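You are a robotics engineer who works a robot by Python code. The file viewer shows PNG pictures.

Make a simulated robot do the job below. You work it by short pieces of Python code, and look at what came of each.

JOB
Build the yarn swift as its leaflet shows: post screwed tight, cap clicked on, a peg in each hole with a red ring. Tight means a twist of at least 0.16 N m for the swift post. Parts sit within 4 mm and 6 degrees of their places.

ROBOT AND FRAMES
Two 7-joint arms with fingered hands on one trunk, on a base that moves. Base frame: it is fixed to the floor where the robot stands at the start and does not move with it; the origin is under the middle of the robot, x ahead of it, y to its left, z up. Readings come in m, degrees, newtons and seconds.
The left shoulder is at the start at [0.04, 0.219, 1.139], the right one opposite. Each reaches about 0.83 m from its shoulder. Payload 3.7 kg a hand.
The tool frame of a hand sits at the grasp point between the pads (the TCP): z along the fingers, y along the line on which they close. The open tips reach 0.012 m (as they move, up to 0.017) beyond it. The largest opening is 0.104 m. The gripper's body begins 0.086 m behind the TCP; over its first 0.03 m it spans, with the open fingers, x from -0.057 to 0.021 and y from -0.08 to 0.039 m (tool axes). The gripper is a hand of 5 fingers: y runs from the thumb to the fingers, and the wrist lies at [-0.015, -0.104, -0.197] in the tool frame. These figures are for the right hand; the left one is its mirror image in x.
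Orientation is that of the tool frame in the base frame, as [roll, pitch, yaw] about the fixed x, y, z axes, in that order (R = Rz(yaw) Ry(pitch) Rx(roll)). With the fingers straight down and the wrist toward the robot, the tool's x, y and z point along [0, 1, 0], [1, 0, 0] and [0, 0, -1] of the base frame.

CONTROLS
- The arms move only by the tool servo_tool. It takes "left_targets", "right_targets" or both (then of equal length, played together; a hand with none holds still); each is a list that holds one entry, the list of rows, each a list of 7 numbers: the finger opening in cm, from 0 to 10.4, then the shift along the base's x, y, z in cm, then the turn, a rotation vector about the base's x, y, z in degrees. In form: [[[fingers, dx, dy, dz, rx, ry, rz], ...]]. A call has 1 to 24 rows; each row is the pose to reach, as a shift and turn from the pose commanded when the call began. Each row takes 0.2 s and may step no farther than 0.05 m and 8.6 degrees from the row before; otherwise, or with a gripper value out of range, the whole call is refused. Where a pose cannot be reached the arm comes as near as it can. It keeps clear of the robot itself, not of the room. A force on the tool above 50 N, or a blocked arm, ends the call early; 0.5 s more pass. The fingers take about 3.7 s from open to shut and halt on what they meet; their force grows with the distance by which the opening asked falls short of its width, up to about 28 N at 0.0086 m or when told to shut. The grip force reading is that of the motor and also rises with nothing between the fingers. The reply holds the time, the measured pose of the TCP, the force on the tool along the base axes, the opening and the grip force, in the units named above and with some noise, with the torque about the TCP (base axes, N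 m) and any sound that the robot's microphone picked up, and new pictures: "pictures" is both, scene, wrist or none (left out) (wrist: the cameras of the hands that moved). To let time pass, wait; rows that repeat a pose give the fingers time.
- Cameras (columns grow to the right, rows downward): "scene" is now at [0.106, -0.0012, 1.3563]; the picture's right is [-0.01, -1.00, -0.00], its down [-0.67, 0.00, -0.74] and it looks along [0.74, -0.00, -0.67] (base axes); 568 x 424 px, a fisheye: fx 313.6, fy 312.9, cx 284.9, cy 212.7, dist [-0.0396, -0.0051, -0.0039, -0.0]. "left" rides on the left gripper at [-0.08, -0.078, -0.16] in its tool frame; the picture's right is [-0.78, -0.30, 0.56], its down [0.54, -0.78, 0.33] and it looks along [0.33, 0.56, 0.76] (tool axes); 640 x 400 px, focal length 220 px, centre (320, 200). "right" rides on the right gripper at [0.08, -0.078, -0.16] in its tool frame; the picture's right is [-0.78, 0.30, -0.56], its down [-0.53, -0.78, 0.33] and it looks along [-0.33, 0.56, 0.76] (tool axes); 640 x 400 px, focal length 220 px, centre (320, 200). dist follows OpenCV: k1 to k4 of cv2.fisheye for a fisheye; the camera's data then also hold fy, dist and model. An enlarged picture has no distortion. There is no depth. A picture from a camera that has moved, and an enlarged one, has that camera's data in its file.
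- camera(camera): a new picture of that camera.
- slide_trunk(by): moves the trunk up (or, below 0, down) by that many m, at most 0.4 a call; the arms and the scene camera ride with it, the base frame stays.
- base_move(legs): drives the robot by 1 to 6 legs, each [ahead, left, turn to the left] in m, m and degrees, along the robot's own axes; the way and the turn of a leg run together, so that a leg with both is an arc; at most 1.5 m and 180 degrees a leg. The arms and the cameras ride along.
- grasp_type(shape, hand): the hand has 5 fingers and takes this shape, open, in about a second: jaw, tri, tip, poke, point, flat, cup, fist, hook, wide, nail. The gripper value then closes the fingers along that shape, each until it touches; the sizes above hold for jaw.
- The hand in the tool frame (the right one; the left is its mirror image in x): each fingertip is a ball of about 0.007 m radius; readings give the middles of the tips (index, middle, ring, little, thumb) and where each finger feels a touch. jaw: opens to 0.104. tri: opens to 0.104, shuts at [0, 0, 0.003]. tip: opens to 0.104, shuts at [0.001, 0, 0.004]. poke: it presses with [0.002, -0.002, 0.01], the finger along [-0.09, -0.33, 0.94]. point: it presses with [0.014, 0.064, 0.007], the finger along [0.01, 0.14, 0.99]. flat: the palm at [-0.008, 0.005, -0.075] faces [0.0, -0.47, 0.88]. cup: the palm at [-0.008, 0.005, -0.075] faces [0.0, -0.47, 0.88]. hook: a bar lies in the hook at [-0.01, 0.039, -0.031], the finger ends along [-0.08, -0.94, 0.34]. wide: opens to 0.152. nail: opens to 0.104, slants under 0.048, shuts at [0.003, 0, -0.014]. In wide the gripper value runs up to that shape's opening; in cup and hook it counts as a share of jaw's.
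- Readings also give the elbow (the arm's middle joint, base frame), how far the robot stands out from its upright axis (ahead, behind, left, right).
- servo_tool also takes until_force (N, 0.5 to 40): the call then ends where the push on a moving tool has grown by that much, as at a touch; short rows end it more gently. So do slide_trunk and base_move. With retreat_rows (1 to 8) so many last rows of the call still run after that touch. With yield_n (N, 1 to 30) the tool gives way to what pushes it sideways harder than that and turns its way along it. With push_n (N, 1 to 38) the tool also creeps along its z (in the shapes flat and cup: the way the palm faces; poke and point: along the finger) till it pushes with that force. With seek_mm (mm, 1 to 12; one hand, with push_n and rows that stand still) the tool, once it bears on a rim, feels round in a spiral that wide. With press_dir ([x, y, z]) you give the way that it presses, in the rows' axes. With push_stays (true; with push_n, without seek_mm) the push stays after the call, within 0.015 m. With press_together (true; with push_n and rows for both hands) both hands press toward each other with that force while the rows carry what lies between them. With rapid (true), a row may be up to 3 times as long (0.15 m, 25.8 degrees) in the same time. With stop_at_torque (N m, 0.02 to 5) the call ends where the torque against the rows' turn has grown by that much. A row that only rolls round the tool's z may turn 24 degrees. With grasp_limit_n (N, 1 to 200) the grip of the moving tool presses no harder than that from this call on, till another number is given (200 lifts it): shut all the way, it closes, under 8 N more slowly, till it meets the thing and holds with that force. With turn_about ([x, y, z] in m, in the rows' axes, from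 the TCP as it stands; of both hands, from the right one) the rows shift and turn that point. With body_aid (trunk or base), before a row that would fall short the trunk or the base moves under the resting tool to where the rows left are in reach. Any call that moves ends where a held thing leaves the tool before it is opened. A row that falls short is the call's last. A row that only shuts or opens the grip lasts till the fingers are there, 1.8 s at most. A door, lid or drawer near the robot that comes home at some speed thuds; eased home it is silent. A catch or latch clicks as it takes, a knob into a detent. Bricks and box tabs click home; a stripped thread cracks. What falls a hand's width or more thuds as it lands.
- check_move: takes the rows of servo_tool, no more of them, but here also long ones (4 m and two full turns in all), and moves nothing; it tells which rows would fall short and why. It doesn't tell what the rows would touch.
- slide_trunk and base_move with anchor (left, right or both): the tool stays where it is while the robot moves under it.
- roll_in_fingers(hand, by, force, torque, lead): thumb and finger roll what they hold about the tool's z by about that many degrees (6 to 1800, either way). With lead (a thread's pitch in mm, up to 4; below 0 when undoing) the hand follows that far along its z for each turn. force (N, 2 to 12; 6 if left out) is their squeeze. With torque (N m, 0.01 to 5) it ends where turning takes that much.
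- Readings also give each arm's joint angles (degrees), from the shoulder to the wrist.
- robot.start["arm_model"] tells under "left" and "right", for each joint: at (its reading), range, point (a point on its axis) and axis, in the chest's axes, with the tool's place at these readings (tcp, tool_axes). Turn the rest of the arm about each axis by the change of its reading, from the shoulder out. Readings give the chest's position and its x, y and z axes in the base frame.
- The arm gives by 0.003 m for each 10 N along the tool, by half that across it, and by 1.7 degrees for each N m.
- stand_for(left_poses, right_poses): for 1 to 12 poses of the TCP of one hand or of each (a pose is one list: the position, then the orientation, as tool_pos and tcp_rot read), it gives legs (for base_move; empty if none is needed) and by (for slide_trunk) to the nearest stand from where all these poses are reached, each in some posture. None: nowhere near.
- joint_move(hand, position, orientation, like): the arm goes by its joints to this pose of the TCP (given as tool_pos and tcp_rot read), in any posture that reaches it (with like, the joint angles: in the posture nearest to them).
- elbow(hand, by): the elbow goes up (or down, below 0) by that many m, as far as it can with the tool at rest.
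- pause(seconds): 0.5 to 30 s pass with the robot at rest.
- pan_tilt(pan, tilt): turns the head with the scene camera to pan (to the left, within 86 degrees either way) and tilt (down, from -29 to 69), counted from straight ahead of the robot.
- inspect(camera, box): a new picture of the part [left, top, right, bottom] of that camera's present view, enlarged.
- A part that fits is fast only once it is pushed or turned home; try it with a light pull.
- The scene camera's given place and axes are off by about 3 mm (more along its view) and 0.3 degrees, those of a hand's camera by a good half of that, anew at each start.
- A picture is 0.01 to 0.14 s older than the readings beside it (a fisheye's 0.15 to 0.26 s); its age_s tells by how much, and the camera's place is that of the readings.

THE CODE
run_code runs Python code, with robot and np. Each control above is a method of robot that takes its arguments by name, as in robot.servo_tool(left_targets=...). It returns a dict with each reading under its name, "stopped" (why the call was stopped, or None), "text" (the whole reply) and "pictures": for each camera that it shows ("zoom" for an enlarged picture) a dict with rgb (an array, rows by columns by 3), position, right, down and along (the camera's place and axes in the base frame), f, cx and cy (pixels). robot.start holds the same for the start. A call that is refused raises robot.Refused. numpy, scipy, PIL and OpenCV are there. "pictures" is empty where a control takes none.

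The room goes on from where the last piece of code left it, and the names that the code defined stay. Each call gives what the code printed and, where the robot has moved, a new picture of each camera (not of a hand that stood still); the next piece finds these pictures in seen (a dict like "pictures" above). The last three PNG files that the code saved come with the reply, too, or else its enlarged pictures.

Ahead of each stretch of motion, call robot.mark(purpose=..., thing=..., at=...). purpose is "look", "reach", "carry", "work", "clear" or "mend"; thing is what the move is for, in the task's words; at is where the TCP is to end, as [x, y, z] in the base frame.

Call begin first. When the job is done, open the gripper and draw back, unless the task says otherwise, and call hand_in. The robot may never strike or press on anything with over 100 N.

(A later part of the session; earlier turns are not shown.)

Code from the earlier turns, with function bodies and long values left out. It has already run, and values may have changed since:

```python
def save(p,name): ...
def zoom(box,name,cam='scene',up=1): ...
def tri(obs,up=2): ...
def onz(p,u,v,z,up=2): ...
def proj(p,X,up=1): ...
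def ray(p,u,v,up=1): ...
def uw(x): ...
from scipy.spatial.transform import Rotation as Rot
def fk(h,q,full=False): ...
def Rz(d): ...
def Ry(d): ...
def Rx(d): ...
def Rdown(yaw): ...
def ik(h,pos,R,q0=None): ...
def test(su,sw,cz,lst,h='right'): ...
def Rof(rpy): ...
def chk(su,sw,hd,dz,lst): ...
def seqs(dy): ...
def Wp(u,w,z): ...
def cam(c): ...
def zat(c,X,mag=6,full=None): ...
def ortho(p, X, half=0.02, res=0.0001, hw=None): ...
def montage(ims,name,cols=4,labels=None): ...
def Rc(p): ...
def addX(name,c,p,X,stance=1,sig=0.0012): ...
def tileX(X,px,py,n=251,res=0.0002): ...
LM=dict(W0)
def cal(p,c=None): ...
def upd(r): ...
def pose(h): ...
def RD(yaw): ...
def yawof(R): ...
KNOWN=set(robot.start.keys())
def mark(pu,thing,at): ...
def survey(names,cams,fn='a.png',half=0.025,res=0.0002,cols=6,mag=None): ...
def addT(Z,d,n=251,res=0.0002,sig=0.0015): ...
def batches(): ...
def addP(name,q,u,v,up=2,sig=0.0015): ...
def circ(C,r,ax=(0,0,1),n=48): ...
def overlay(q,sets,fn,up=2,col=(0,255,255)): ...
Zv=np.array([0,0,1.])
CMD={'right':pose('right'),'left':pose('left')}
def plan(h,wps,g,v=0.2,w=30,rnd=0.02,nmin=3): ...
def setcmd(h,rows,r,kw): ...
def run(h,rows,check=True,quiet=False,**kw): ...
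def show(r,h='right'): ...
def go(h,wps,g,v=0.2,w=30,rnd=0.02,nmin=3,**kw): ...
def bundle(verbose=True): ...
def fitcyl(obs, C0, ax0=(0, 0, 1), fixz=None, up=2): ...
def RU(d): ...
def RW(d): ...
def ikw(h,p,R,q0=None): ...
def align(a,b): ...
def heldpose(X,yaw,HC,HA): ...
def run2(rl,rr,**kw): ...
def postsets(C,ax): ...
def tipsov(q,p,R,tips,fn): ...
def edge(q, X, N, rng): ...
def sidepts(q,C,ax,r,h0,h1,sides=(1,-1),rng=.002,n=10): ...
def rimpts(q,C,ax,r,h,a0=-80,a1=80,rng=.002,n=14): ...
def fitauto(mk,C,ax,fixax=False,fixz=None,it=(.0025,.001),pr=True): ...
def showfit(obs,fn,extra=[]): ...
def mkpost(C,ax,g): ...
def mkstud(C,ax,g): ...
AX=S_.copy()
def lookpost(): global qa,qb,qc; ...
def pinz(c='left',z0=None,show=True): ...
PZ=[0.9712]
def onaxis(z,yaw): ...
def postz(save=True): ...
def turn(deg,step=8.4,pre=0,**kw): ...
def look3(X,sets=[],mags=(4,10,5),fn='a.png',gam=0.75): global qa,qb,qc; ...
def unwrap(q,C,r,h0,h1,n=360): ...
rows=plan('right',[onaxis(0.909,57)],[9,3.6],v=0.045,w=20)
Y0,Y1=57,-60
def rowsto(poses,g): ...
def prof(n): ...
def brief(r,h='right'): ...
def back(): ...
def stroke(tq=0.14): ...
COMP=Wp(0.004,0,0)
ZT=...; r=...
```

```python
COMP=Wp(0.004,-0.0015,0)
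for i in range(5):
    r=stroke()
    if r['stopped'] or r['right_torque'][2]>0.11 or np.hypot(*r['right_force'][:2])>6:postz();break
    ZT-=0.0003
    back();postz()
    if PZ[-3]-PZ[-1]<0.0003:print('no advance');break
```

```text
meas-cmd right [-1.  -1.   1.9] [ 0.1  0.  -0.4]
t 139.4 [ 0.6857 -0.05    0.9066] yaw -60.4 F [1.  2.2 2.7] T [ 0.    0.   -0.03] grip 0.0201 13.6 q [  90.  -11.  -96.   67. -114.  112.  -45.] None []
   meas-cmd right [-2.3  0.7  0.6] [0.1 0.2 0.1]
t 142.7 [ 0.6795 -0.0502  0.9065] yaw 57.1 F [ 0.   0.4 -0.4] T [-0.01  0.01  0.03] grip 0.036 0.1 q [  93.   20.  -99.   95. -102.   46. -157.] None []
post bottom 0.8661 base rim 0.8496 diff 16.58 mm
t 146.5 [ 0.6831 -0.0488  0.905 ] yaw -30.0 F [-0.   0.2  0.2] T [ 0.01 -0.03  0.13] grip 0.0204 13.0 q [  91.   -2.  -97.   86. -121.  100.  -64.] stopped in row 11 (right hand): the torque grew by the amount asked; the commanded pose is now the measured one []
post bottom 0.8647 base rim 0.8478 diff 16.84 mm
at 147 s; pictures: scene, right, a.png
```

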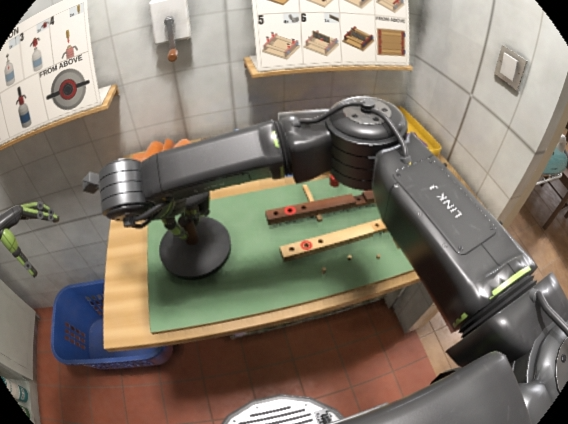

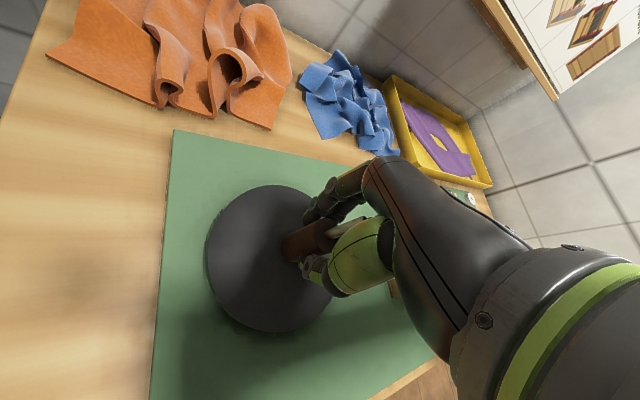

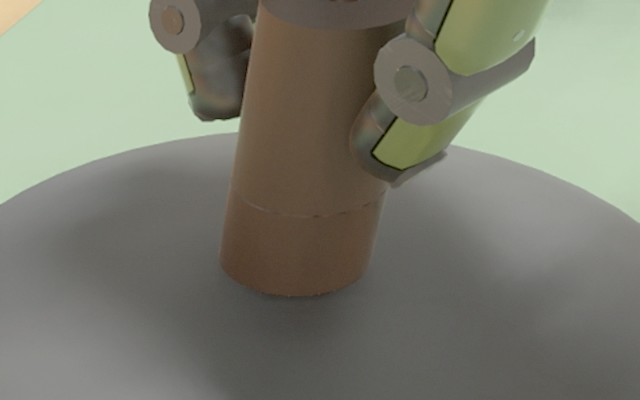

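```python
print(r['right_fingertips'],r['right_touch'])
def turn(deg,step=8.4,pre=0,**kw):
    p,R=pose('right');CMD['right']=(p,R);n=int(np.ceil(abs(deg)/step))
    a=np.r_[np.zeros(pre),np.arange(1,n+1)/n*deg]
    ta=[float(AX[0]-p[0]),float(AX[1]-p[1]),0.]
    return run('right',[[0,0,0,0,0,0,float(x)] for x in a],turn_about=ta,**kw)
r=turn(-28,step=2,pre=1,stop_at_torque=0.13,grasp_limit_n=22);print(r['right_fingertips'])
tq=[robot.camera(camera='left').get('right_torque') for i in range(6)];print(tq)
```

```text
[[0.0091, 0.0161, 0.0039], [-0.0098, 0.0169, 0.0033], [-0.0249, -0.0042, -0.0663], [-0.0377, -0.0055, -0.0698], [-0.0015, -0.0179, 0.0027]] [[0.0075, 0.0117, 0.0036], [-0.0071, 0.013, 0.0042], None, None, [-0.0016, -0.0129, 0.0018]]
t 150.7 right uw [ 0.6906 -0.0475  0.9067] yaw -58.4 rot [179.6, -0.5, 51.9] F(uw) [16.3  3.5  0.9] T(uw) [-0.219 -0.015  0.11 ] grip 0.0095 22.0 stopped: None
   q [89.3, -10.7, -95.1, 68.5, -115.7, 111.6, -46.6] elbow [ 0.541 -0.256  1.13 ] chest z 1.1336
    ['right_touch: [-, [-0.0069, 0.0126, 0.0054], -, -, [0.0055, -0.0088, -0.0178]]', "right joints allow a turn about the tool's z of: [30.0, -120.0]"]
   meas-cmd right [7.2 1.2 1.7] [-0.1 -0.6 -0.4]
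[[0.0092, 0.0078, 0.0022], [-0.0081, 0.0153, 0.0055], [-0.0249, -0.0042, -0.0663], [-0.0377, -0.0055, -0.0698], [0.0131, 0.0, -0.0019]]
[None, None, None, None, None, None]
at 151 s; pictures: scene, right
```

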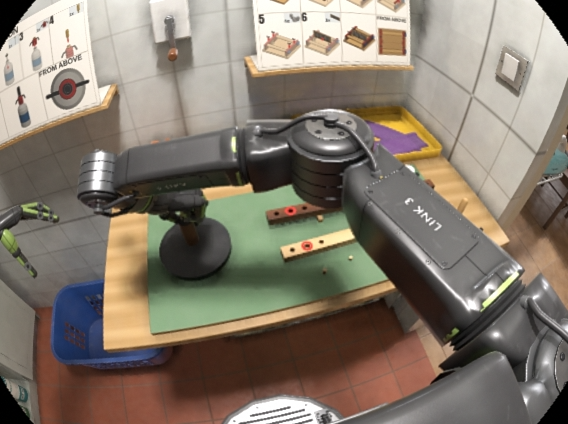

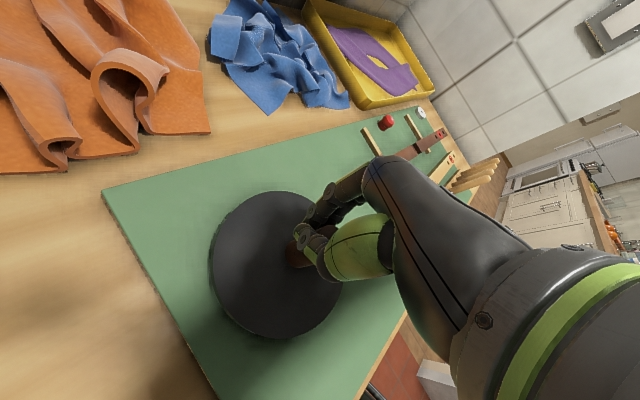

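```python
mark('mend','swift post',onaxis(0.904,15)[0])
y=yawof(CMD['right'][1])
rows=[[3.8,0,0,0,0,0,0]]*2+rowsto([onaxis(0.904,y+(15-y)*s) for s in prof(9)],3.8)
r=run('right',rows);print(r['right_fingertips'])
postz()
look3(pose('right')[0],postsets(np.array([AX[0],AX[1],.8645]),Zv),fn='b.png')
```

```text
t 155.2 right uw [ 0.6817 -0.0502  0.9034] yaw 14.6 rot [179.9, 0.1, 124.9] F(uw) [ 0.4  0.3 -0.1] T(uw) [-0.021  0.029 -0.04 ] grip 0.0393 0.0 stopped: None
   q [93.6, 12.1, -99.9, 99.6, -125.6, 71.6, -98.4] elbow [ 0.546 -0.382  1.15 ] chest z 1.1348
    ["right joints allow a turn about the tool's z of: [110.0, -50.0]"]
   meas-cmd right [ 0.4 -0.7 -0.6] [-0.  -0.1 -0.4]
[[0.0078, 0.0271, 0.0047], [-0.0091, 0.0255, 0.0047], [-0.0251, -0.0071, -0.0546], [-0.0357, -0.0076, -0.062], [-0.0001, -0.0283, 0.0019]]
post bottom 0.8665 base rim 0.8500 diff 16.51 mm
at 155 s; pictures: scene, right, a.png, b.png
```

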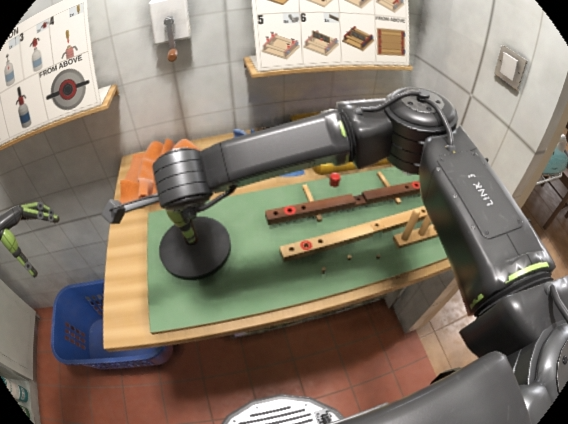

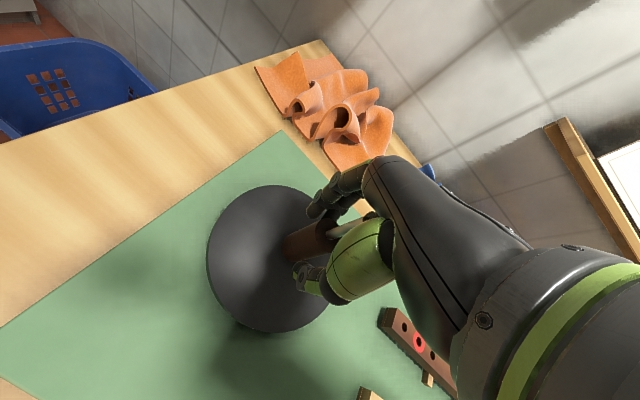

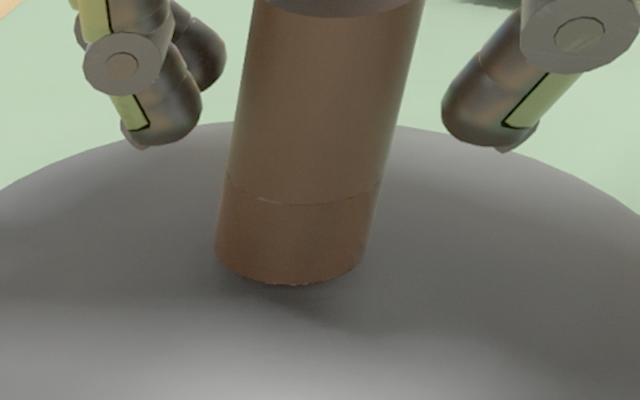

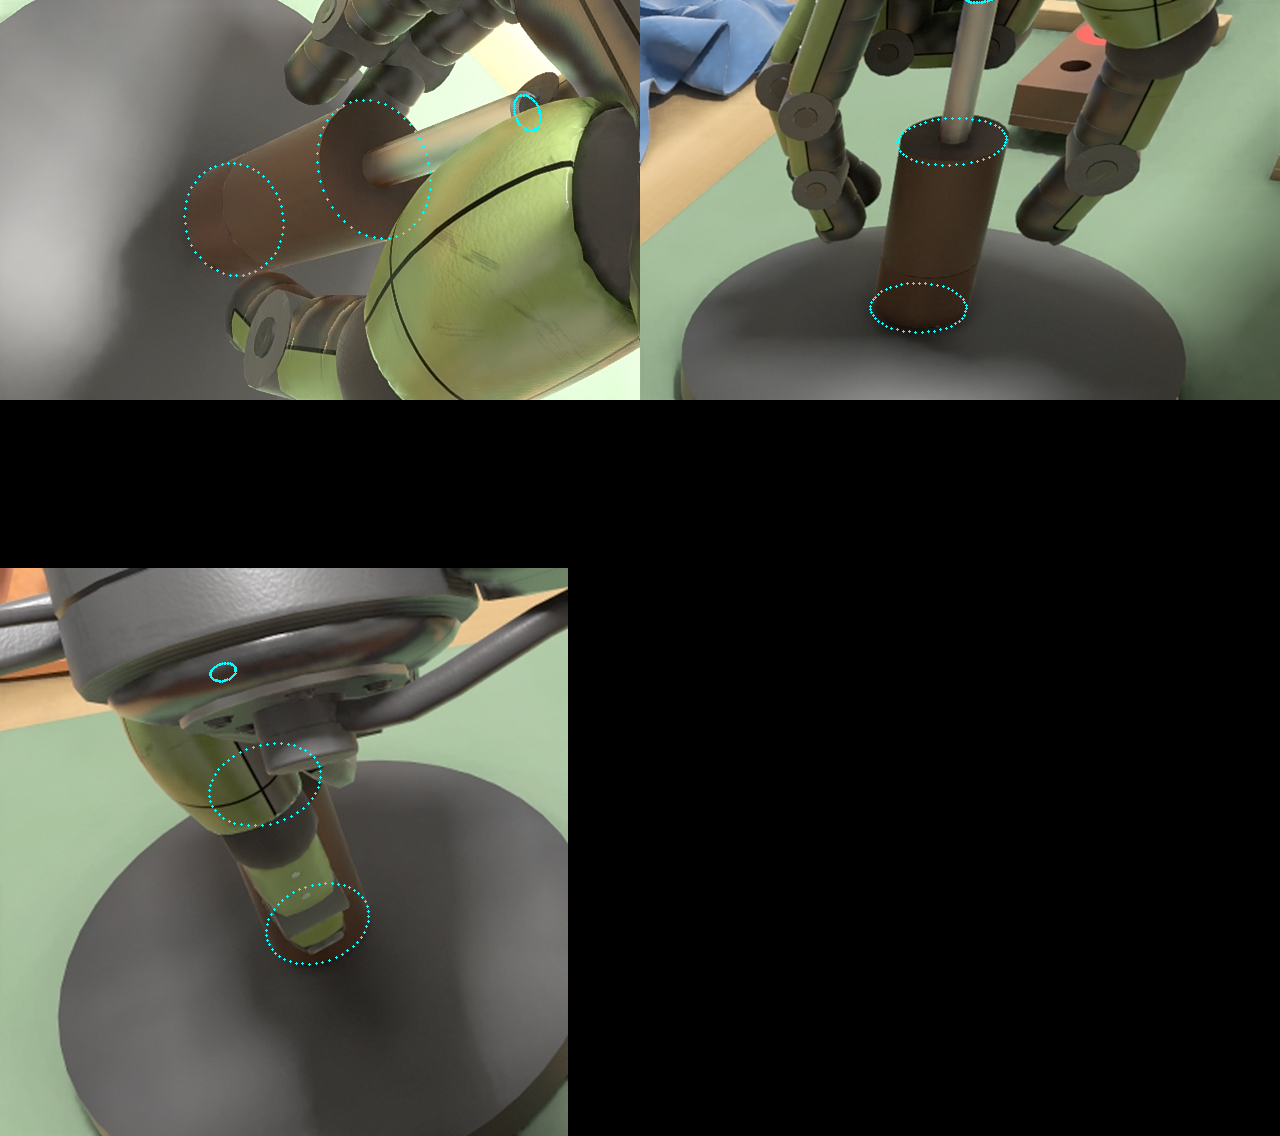

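```python
def tinfo(r):
    p,R=pose('right');F=np.array(r['right_force']);T=np.array(r['right_torque'])
    ta=T[2]+np.cross(p-AX,F)[2];tips=np.array(r['right_fingertips'])[[0,1,4],:2]*1000
    print('t',r['time_s'],'yaw %.1f'%yawof(R),'Tz %.2f axis %.3f'%(T[2],ta),'Ftool',(R.T@F).round(1),'post in tool',((R.T@(AX-p))[:2]*1000).round(1),'tips',tips.ravel(),r['right_gripper_force'],r['stopped'],[l for l in r['text'].split('\n') if 'sound' in l or 'heard' in l])
    return ta,R.T@F,tips
mark('work','swift post',pose('right')[0])
p,R=CMD['right']
r=run('right',rowsto([(p-R[:,0]*.0007,R)]*2,0),quiet=True,grasp_limit_n=18);ta,Ft,tips=tinfo(r)
for i in range(6):
    p,R=CMD['right'];st=6 if i==0 else 4
    sh=-R[:,0]*np.clip(Ft[0]*0.0003,-.001,.001)
    r=run('right',rowsto([(p+sh*s,Rz(-st*s)@R) for s in(.5,1)],0),quiet=True,check=False);ta,Ft,tips=tinfo(r)
    if ta>0.24 or abs(Ft[0])>6 or tips[2,0]>2.5 or r['stopped']:break
```

```text
meas-cmd right [ 1.1 -1.8 -0.6] [ 0.  -0.2  0. ]
t 157.1 yaw 15.0 Tz -0.01 axis -0.005 Ftool [-1.4  1.2 -0.1] post in tool [2.2 1.3] tips [  8.4  16.3  -8.4  17.6   0.6 -18.3] 12.3 None []
   meas-cmd right [ 0.9 -1.9 -0.9] [ 0.4 -0.1  0.1]
t 158.0 yaw 9.1 Tz 0.05 axis 0.053 Ftool [-1.4  0.3 -0.1] post in tool [1.8 1.3] tips [  9.4  16.6  -9.2  16.   -0.6 -18.1] 17.7 None []
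   meas-cmd right [ 0.7 -0.2  0. ] [ 0.3 -0.1  0.2]
t 158.8 yaw 5.2 Tz 0.12 axis 0.121 Ftool [-0.8  0.1  0.9] post in tool [-0.1  1.3] tips [  9.4  16.6  -9.2  16.   -2.1 -16.9] 18.4 None []
   meas-cmd right [ 0.9 -0.5  1.3] [ 0.  -0.1  0.2]
t 159.5 yaw 1.2 Tz 0.12 axis 0.122 Ftool [-1.5  0.7 -0.1] post in tool [0.1 1.1] tips [  9.4  16.6  -9.2  18.5  -0.7 -18. ] 17.5 None []
   meas-cmd right [2.2 0.9 0.4] [-0.1 -0.1  0.4]
t 160.3 yaw -2.6 Tz 0.22 axis 0.218 Ftool [ 0.2  0.9 -0.7] post in tool [-1.6 -0.1] tips [  9.4  16.6  -8.3  17.9  -0.7 -18. ] 17.9 None []
   meas-cmd right [ 2.8  1.7 -0.2] [0.3 0.1 0.2]
t 161.2 yaw -6.8 Tz 0.09 axis 0.083 Ftool [4.  3.3 0.4] post in tool [-2.6 -0.4] tips [  8.3  13.7  -9.2  18.    7.2 -14.2] 17.8 None []
at 161 s; pictures: scene, right
```

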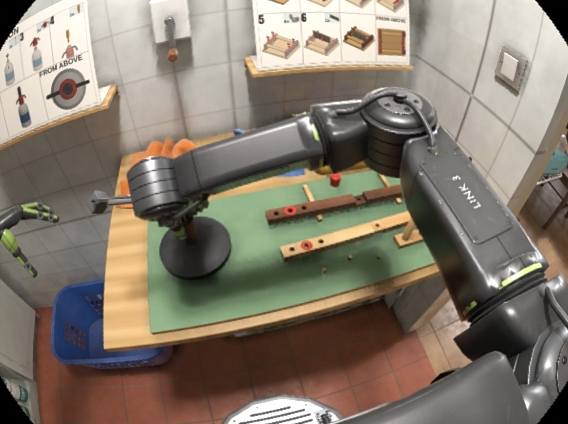

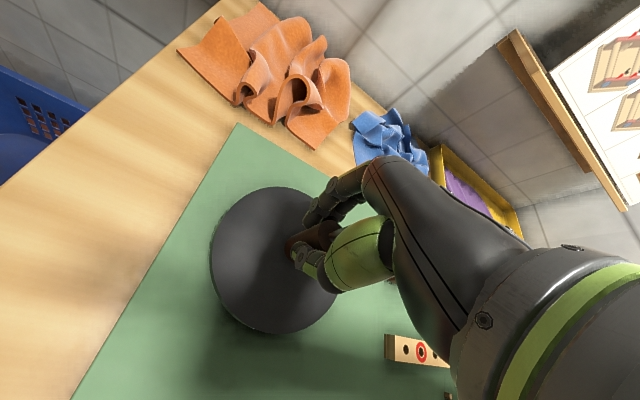

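```python
print([l for l in r['text'].split('\n') if l.split(':')[0] not in KNOWN])
err=pose('right')[0]-CMD['right'][0]
OFF=np.array([0.0018,0.0018,0]);y=yawof(CMD['right'][1])
rows=[[3.4,0,0,0,0,0,0]]+rowsto([onaxis(0.904,y+(12-y)*s) for s in prof(4)],3.4)
r=run('right',rows,quiet=True);tinfo(r)
r=run('right',[[0,0,0,0,0,0,0]]*3,quiet=True,grasp_limit_n=22);tinfo(r)
p,R=CMD['right']
r=run('right',rowsto([(p-R[:,0]*.002*s,Rz(-27*s)@R) for s in np.arange(1,10)/9],0),quiet=True,stop_at_torque=0.23);tinfo(r)
print([l for l in r['text'].split('\n') if l.split(':')[0] not in KNOWN])
```

```text
['right_touch: [[0.0048, 0.0108, 0.0026], [-0.0073, 0.0138, 0.0039], -, -, [0.0036, -0.0107, 0.0025]]', "right joints allow a turn about the tool's z of: [80.0, -70.0]"]
   meas-cmd right [ 0.3 -0.2  0.8] [ 0.3 -0.1 -0. ]
t 163.7 yaw 12.0 Tz -0.01 axis -0.012 Ftool [ 0.3 -0.6  0.4] post in tool [2.  1.4] tips [  9.   23.8  -8.7  23.9  -0.5 -25.7] 0.1 None []
   meas-cmd right [ 1.6 -1.5  0.2] [ 0.2  0.  -0.1]
t 165.5 yaw 11.9 Tz 0.01 axis 0.016 Ftool [-1.3  1.5 -1.5] post in tool [3.5 0.6] tips [  9.8  16.5  -8.5  16.9   0.  -19.3] 15.6 None []
t 168.6 yaw -11.3 Tz 0.18 axis 0.178 Ftool [-0.6 -0.4  0.3] post in tool [4.6 0.3] tips [  9.8  16.5  -9.9  13.8  -2.9 -18.2] 21.7 stopped in row 9 (right hand): the torque grew by the amount asked; the commanded pose is now the measured one []
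['right_touch: [[0.0079, 0.0129, 0.0035], [-0.0074, 0.0099, 0.0031], -, -, [-0.0012, -0.0136, 0.0022]]', "right joints allow a turn about the tool's z of: [80.0, -70.0]", 'stopped in row 9 (right hand): the torque grew by the amount asked; the commanded pose is now the measured one']
at 169 s; pictures: scene, right
```

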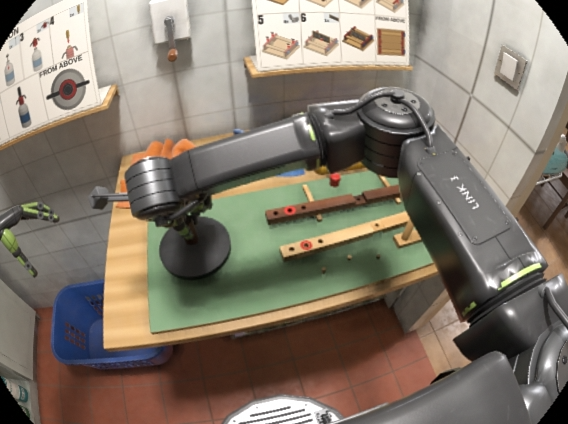

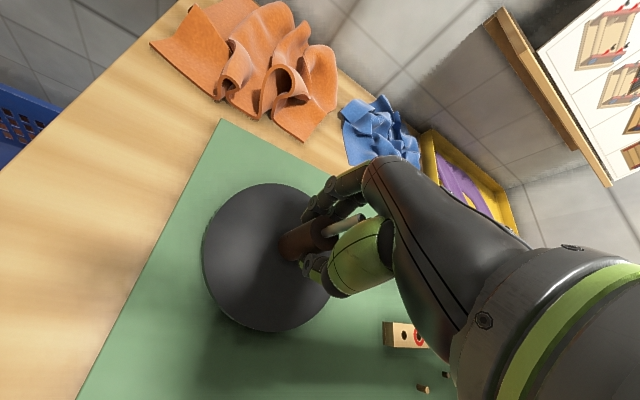

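```python
p,R=CMD['right']
r=run('right',rowsto([(p,Rz(-6*s)@R) for s in (.4,.8,1)],0),quiet=True,stop_at_torque=0.1);tinfo(r)
print([l for l in r['text'].split('\n') if l.split(':')[0] not in KNOWN])
bundle()
```

```text
meas-cmd right [-1.1 -1.2 -1.2] [-0.1 -0.  -0. ]
t 169.7 yaw -17.3 Tz 0.19 axis 0.191 Ftool [-4.8 -0.3 -1.3] post in tool [6.1 0.5] tips [  7.9  18.  -10.5  11.8   1.2 -17.6] 22.4 None []
['right_touch: [[0.0074, 0.0141, 0.0041], [-0.0059, 0.0094, 0.0048], -, -, [0.0023, -0.0139, 0.0018]]', "right joints allow a turn about the tool's z of: [80.0, -80.0]"]
scene [ 0.1 -0.3  2.8] [-0.18 -0.01 -0.1 ] sd [0.9 0.9 1.3]
left [ 1.8 -1.  -1.7] [0.06 0.21 0.01] sd [1.  0.8 1.2]
right [0.2 1.1 2.5] [-0.01 -0.    0.03] sd [0.6 0.5 1. ]
rms 0.4665942342923933
  batch ('scene', 5.1) [ 0. -0. -0.] [ 0.1  -0.02 -0.02]
  batch ('left', 5.1) [ 0.2 -0.5 -0.2] [ 0.02  0.02 -0.02]
  batch ('right', 5.1) [-0.1  0.2 -1.3] [-0.01 -0.08  0.04]
  batch ('scene', 1.3) [-0. -0. -0.] [-0.14  0.01  0.01]
  batch ('left', 1.3) [-0.   0.2  0.1] [-0.04 -0.03  0.01]
  batch ('right', 1.3) [ 0.3 -0.   0. ] [-0.01  0.05  0.03]
  batch ('right', 8.7) [ 0.8 -0.4  0.6] [0.14 0.11 0.01]
  batch ('scene', 8.7) [ 0.  -0.   0.1] [-0.01 -0.   -0.01]
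  batch ('right', 11.5) [-0.4  0.   0.4] [-0.01 -0.06 -0.02]
  batch ('scene', 11.5) [-0.  0. -0.] [-0.01  0.   -0.01]
  batch ('left', 11.5) [ 0.1 -0.2 -0.1] [ 0.03  0.03 -0.04]
  batch ('right', 13.7) [ 0.2  0.3 -1.1] [-0.02  0.01 -0.06]
  batch ('scene', 13.7) [-0.3  0.1  0.1] [ 0.   -0.02 -0.01]
  batch ('left', 13.7) [-0.1 -0.3 -0.2] [0.04 0.03 0.07]
  batch ('right', 27.7) [ 0.   0.1 -0. ] [ 0.02  0.04 -0.  ]
  batch ('scene', 27.7) [-0.  0.  0.] [-0.    0.    0.01]
  batch ('left', 27.7) [ 0.  0. -0.] [-0.01  0.01  0.01]
cap [ 0.791  -0.3914  0.8572] [0.8 0.6 1. ]
dark_L [ 0.7118 -0.2571  0.8604] [0.7 0.5 1. ]
dark_R [ 0.7118 -0.5772  0.8608] [1.2 0.9 1.3]
dark_c [ 0.7121 -0.4174  0.8509] [1.  0.6 1.2]
light_L [ 0.6243 -0.2654  0.8505] [0.7 0.5 1. ]
light_R [ 0.6408 -0.5849  0.8509] [1.2 1.  1.3]
light_c [ 0.6328 -0.4253  0.85  ] [0.8 0.6 1.1]
lightcorner_b [ 0.6094 -0.2167  0.833 ] [0.8 0.5 1.2]
lightcorner_t [ 0.6086 -0.2161  0.8497] [0.8 0.5 1.2]
lightcorner_t2 [ 0.6349 -0.2151  0.8496] [0.9 0.5 1.2]
peg1 [ 0.5867 -0.4727  0.9304] [1.  0.7 1.1]
peg2 [ 0.5868 -0.5176  0.9305] [1.1 0.8 1.2]
peg3 [ 0.5865 -0.5624  0.9306] [1.2 0.9 1.2]
peg4 [ 0.5867 -0.6079  0.9306] [1.3 1.  1.3]
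pin1 [ 0.5817 -0.3423  0.8397] [0.7 0.5 1.1]
pin2 [ 0.5668 -0.4004  0.8396] [0.8 0.6 1.1]
pin3 [ 0.5666 -0.2822  0.8459] [0.8 0.6 1.1]
post2 [ 0.6236 -0.1725  0.9339] [0.7 0.5 1. ]
post_sh [ 0.5662 -0.2823  0.8924] [1.2 0.7 1.6]
post_top [ 0.5666 -0.2823  0.9341] [0.7 0.4 1. ]
rack_b [ 0.5731 -0.453   0.8331] [1.8 1.1 2.1]
rack_t [ 0.5707 -0.4469  0.8503] [1.8 1.1 2.1]
stud_bot [ 0.6851 -0.0495  0.8629] [5.3 2.1 6.7]
stud_top [ 0.6836 -0.0493  0.8802] [0.6 0.7 0.9]
tipI [ 0.5931 -0.2554  0.9528] [0.4 0.3 0.4]
tipM [ 0.6021 -0.2703  0.9528] [0.4 0.3 0.4]
washer [ 0.7899 -0.6062  0.8422] [1.4 1.  1.3]
outlier ('cap', 'right', 0) 3.4331663741378997
at 170 s; pictures: scene, right
```

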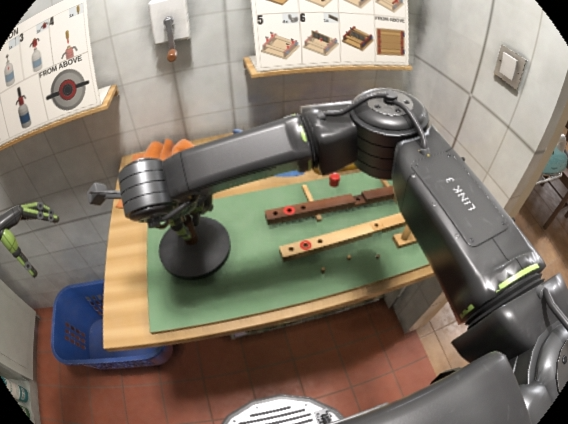

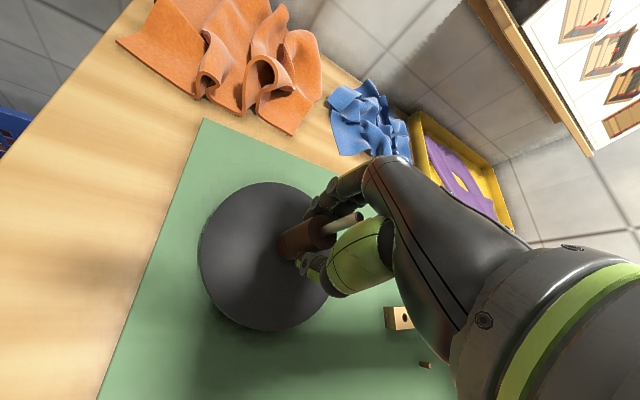

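```python
LM['axle']=np.array([AX[0],AX[1],0.9662])
p,R=CMD['right'];ws=LM['washer'];Rw=RD(-22)
mark('clear','swift post',[AX[0],AX[1],1.0])
OFF=np.array([0,0.001,0])
rows=[[4.2,0,0,0,0,0,0]]+plan('right',[onaxis(0.93,-17),onaxis(0.995,-17)],[4.2,4.6,4.8],v=0.14)[:-1]
r=run('right',rows,quiet=True)
mark('reach','washer',[ws[0],ws[1],.844])
r=go('right',[(Wp(.70,-.12,1.005),RD(-18)),(Wp(.785,-.56,.94),Rw),([ws[0],ws[1],.885],Rw)],4.8,v=0.2)
Z=survey(['washer','dark_R','dark_c','cap','light_R','axle','light_c','dark_L'],['right','scene','left'],'a.png')
```

```text
meas-cmd right [-0.1  1.1 -1. ] [ 0.1  0.1 -0.3]
t 177.5 right uw [ 0.7905 -0.6055  0.8835] yaw -22.2 rot [179.8, 0.0, 88.1] F(uw) [1.2 0.2 0. ] T(uw) [ 0.006 -0.013 -0.01 ] grip 0.0479 0.1 stopped: None
   q [86.9, 62.0, -95.5, 70.7, -111.8, 51.0, -139.6] elbow [ 0.397 -0.602  1.124] chest z 1.1334
    ["right joints allow a turn about the tool's z of: [90.0, -10.0]"]
   meas-cmd right [ 0.6  0.8 -1.5] [-0.  -0.2 -0.2]
at 178 s; pictures: scene, right, a.png
```

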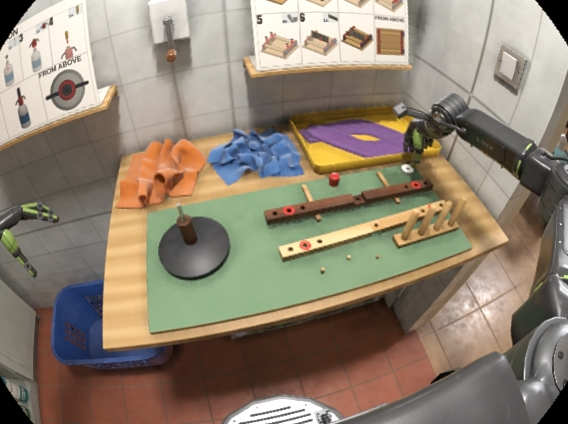

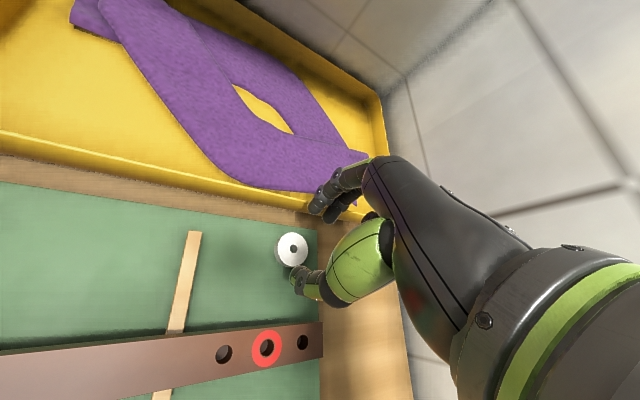

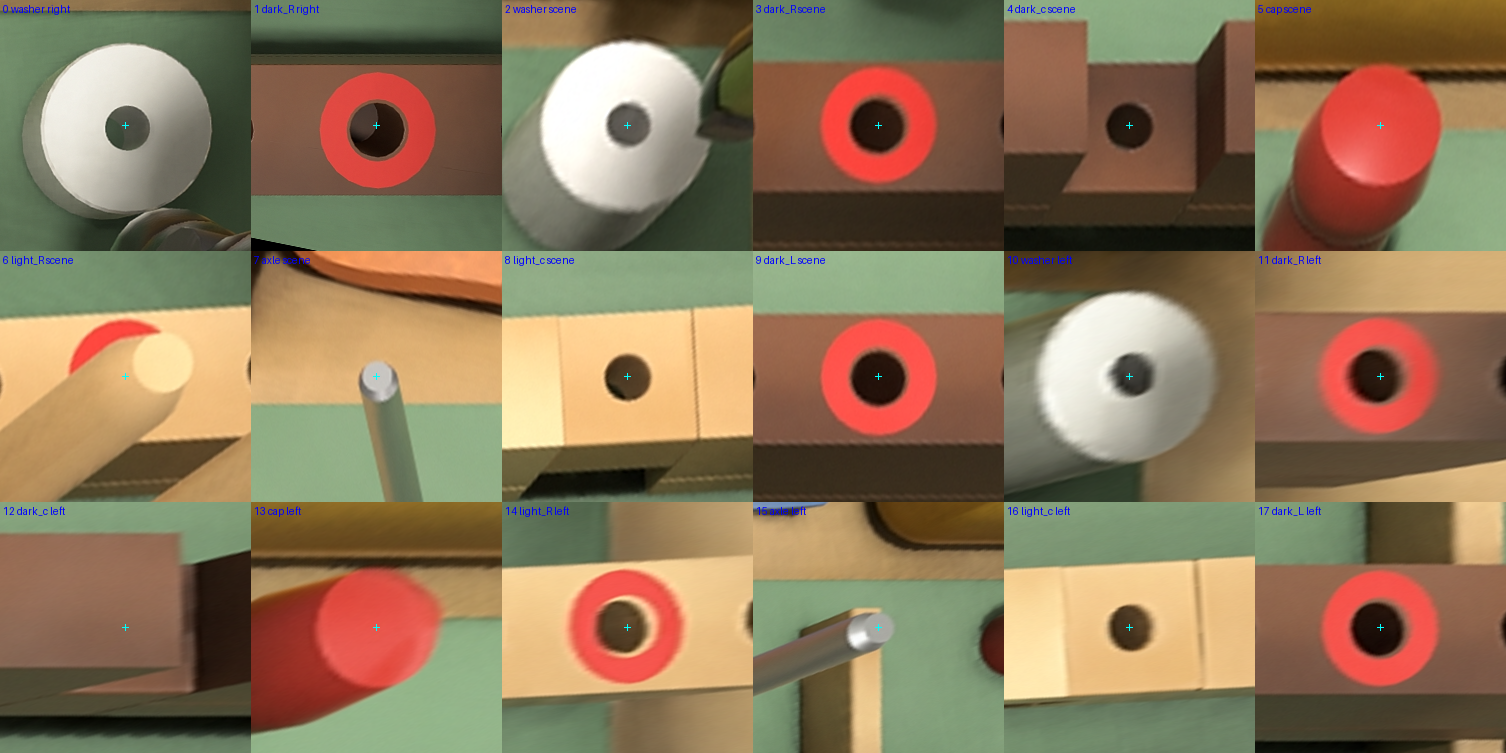

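```python
addT(Z,{0:(127,128),1:(377.5,130),2:(627,126),3:(879,124.5),4:(1129.5,126),5:(1381,125),7:(377.5,376),8:(627.5,377),9:(879,377),10:(1128,376),11:(1379,376),13:(378,628),14:(626.5,626.5),15:(879.5,627),16:(1131,627),17:(1379.5,628.5)});batches()
fr=cal(cam('right'),'right');fs=cal(cam('scene'),'scene')
print([uw(onz(fr,*uv,0.822,1)) for uv in[(10,155),(150,183),(290,211)]])
ln=lambda u,z:np.array([Wp(u,w,z) for w in np.linspace(-.66,-.45,30)])
look3(Wp(.83,-.58,.84),[ln(.84,.822),ln(.84,.85),circ(ws,.017),circ(ws-.01*Zv,.017)],mags=(3,8,7))
```

```text
[array([ 0.8388, -0.3987,  0.822 ]), array([ 0.8383, -0.4765,  0.822 ]), array([ 0.8375, -0.6109,  0.822 ])]
at 178 s; pictures: a.png
```

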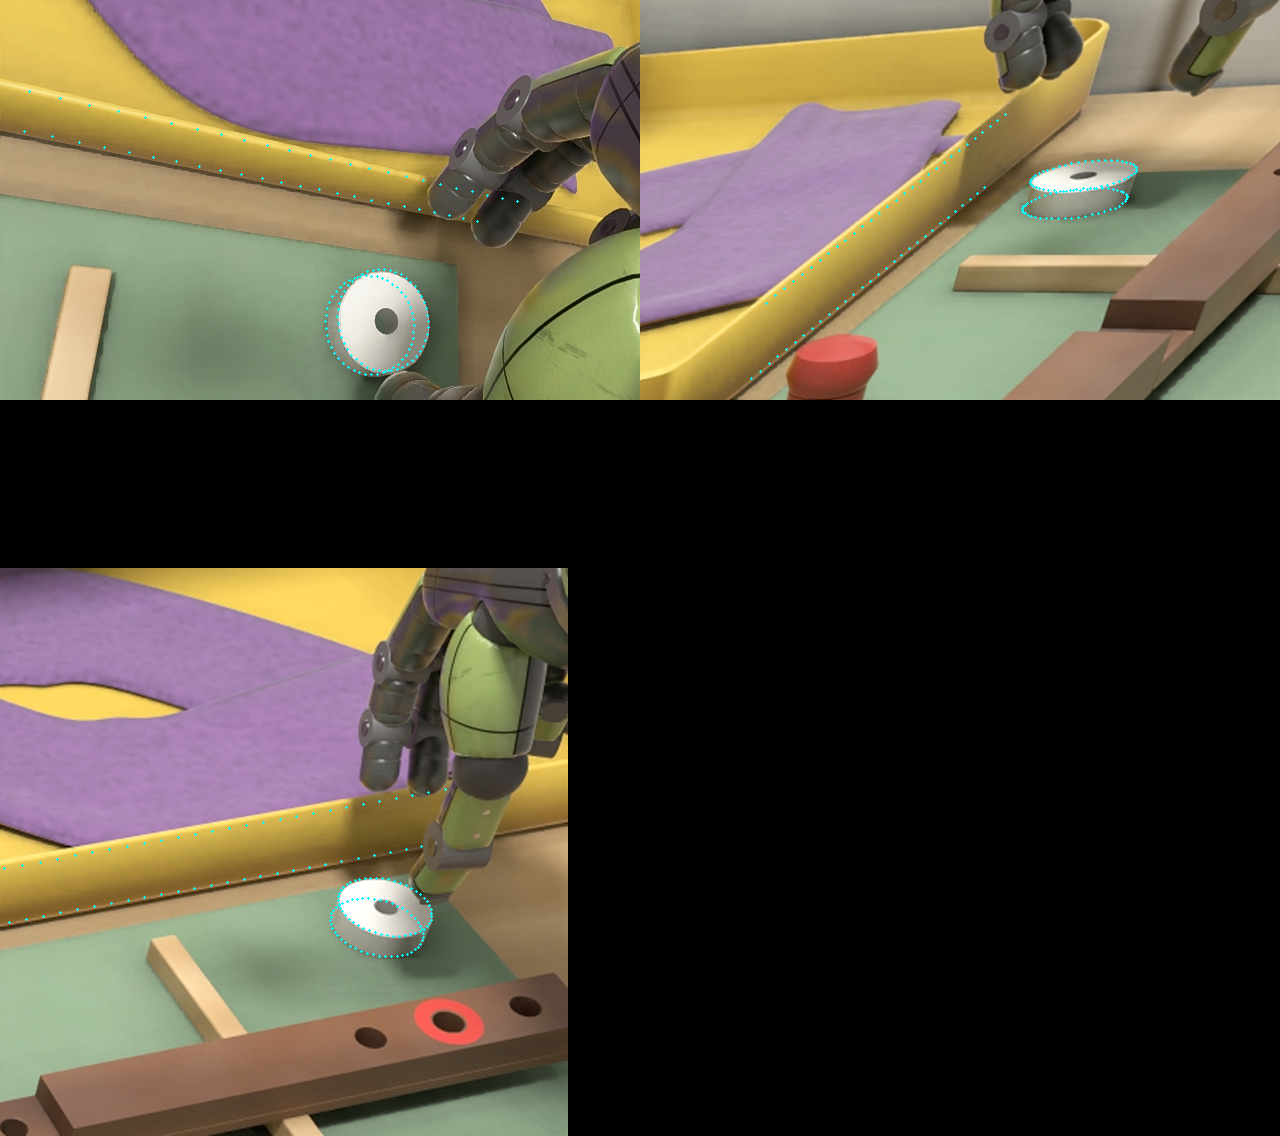

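```python
ws=LM['washer']+Wp(-.0004,-.0003,0)
def rebase(h='right'):CMD[h]=pose(h)
rebase()
tg=np.array([ws[0],ws[1],0.8405])-Rw[:,1]*0.0012
r=go('right',[(tg+.02*Zv,Rw),(tg,Rw)],4.2,v=0.025,until_force=2.5);print(r['right_fingertips'])
look3(ws,[circ(ws,.017),circ(ws-.01*Zv,.017)],mags=(5,12,10))
```

```text
t 180.4 right uw [ 0.7876 -0.6051  0.8443] yaw -22.2 rot [179.9, 0.0, 88.1] F(uw) [-0.3 -0.1  0.2] T(uw) [-0.042 -0.027  0.01 ] grip 0.0424 0.0 stopped: stopped in row 12 (right hand): the force on the tool changed by as much as was asked; the commanded pose now lies on the row's line, as far along as the tool got
   q [83.4, 60.9, -98.3, 69.1, -113.0, 45.3, -136.9] elbow [ 0.399 -0.6    1.115] chest z 1.1363
    ["right joints allow a turn about the tool's z of: [80.0, -10.0]", "stopped in row 12 (right hand): the force on the tool changed by as much as was asked; the commanded pose now lies on the row's line, as far along as the tool got"]
[[0.0079, 0.0275, 0.0039], [-0.0102, 0.0287, 0.0043], [-0.0248, -0.0075, -0.0549], [-0.0355, -0.0085, -0.0619], [0.0005, -0.029, 0.0036]]
at 180 s; pictures: scene, right, a.png
```

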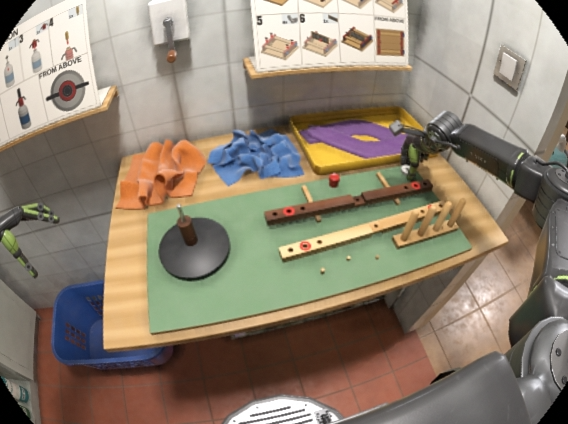

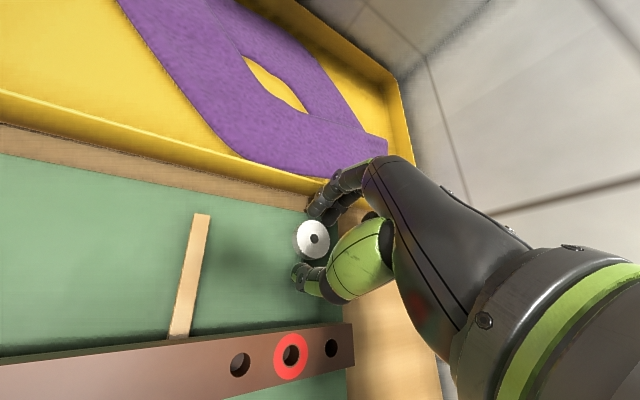

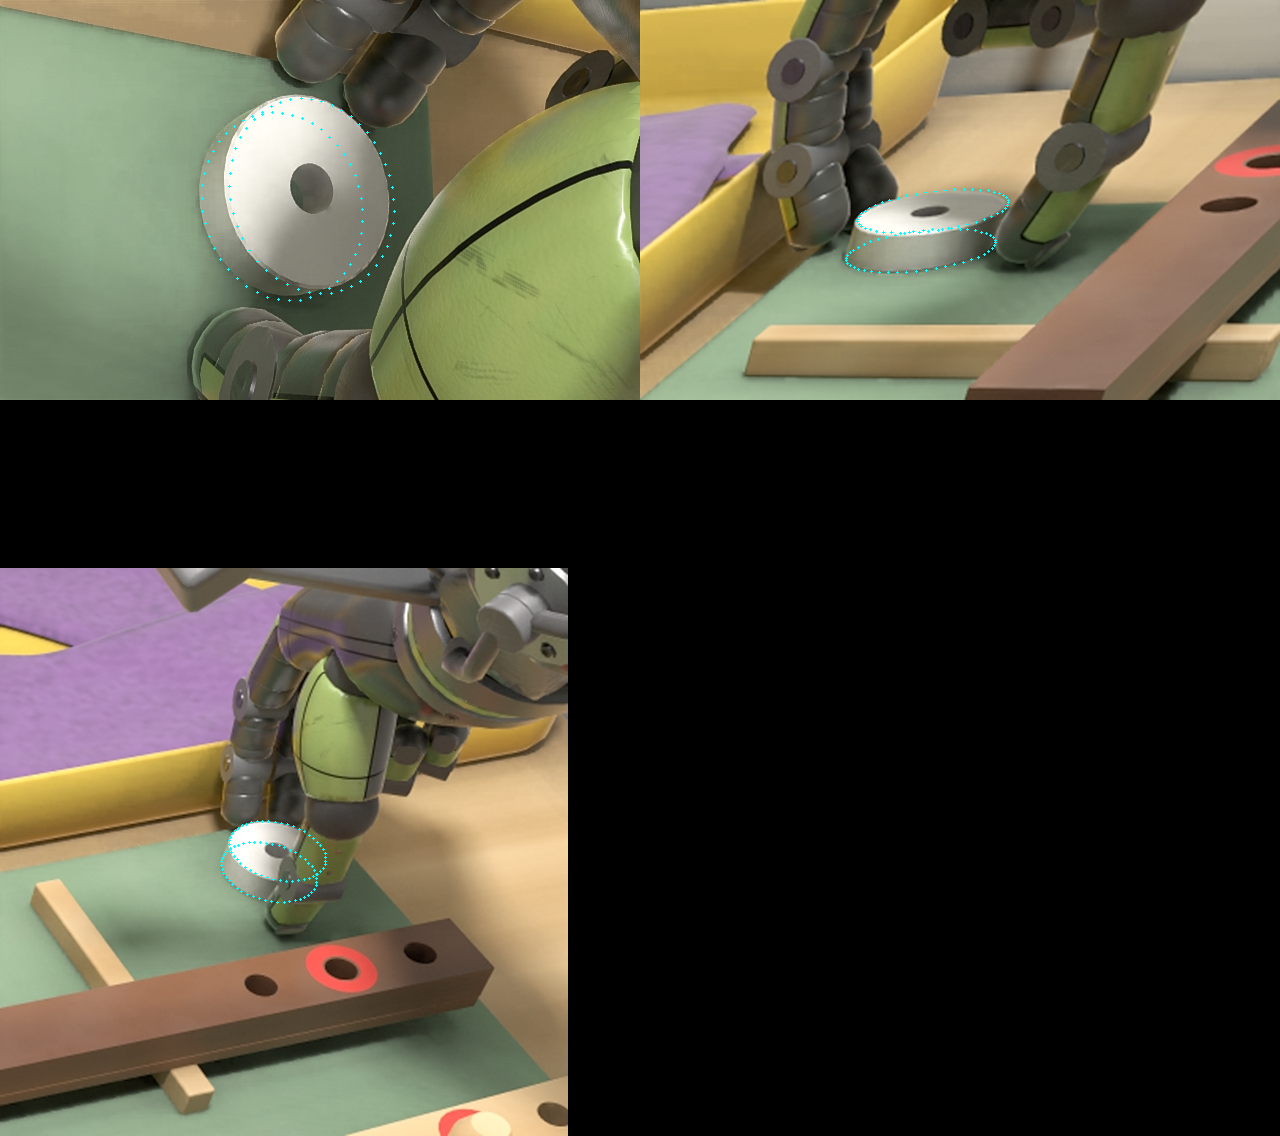

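```python
r=run('right',[[0,0,0,0,0,0,0]]*3,grasp_limit_n=6,push_n=1.5);print(r['right_fingertips'])
look3(ws,[circ(ws,.017),circ(ws-.01*Zv,.017)],mags=(5,12,10))
```

```text
t 182.6 right uw [ 0.7876 -0.6053  0.8447] yaw -22.2 rot [179.8, 0.0, 88.1] F(uw) [ 0.7 -0.6  0.3] T(uw) [ 0.    0.   -0.01] grip 0.0243 4.3 stopped: None
   q [83.4, 61.0, -98.2, 69.2, -113.1, 45.3, -136.9] elbow [ 0.399 -0.6    1.115] chest z 1.1363
    ['left_mean force: [0.1, -0.05, -0.12]', 'right_mean force: [-0.45, -0.07, 1.11]', 'right_touch: [[0.0059, 0.0138, 0.0042], [-0.0076, 0.0127, 0.0036], -, -, [-0.0013, -0.0169, 0.0032]]', "right joints allow a turn about the tool's z of: [80.0, -10.0]"]
[[0.0082, 0.0184, 0.0041], [-0.0088, 0.0178, 0.0035], [-0.0248, -0.0071, -0.0617], [-0.0361, -0.0069, -0.0678], [-0.0001, -0.0237, 0.0024]]
at 183 s; pictures: scene, right, a.png
```

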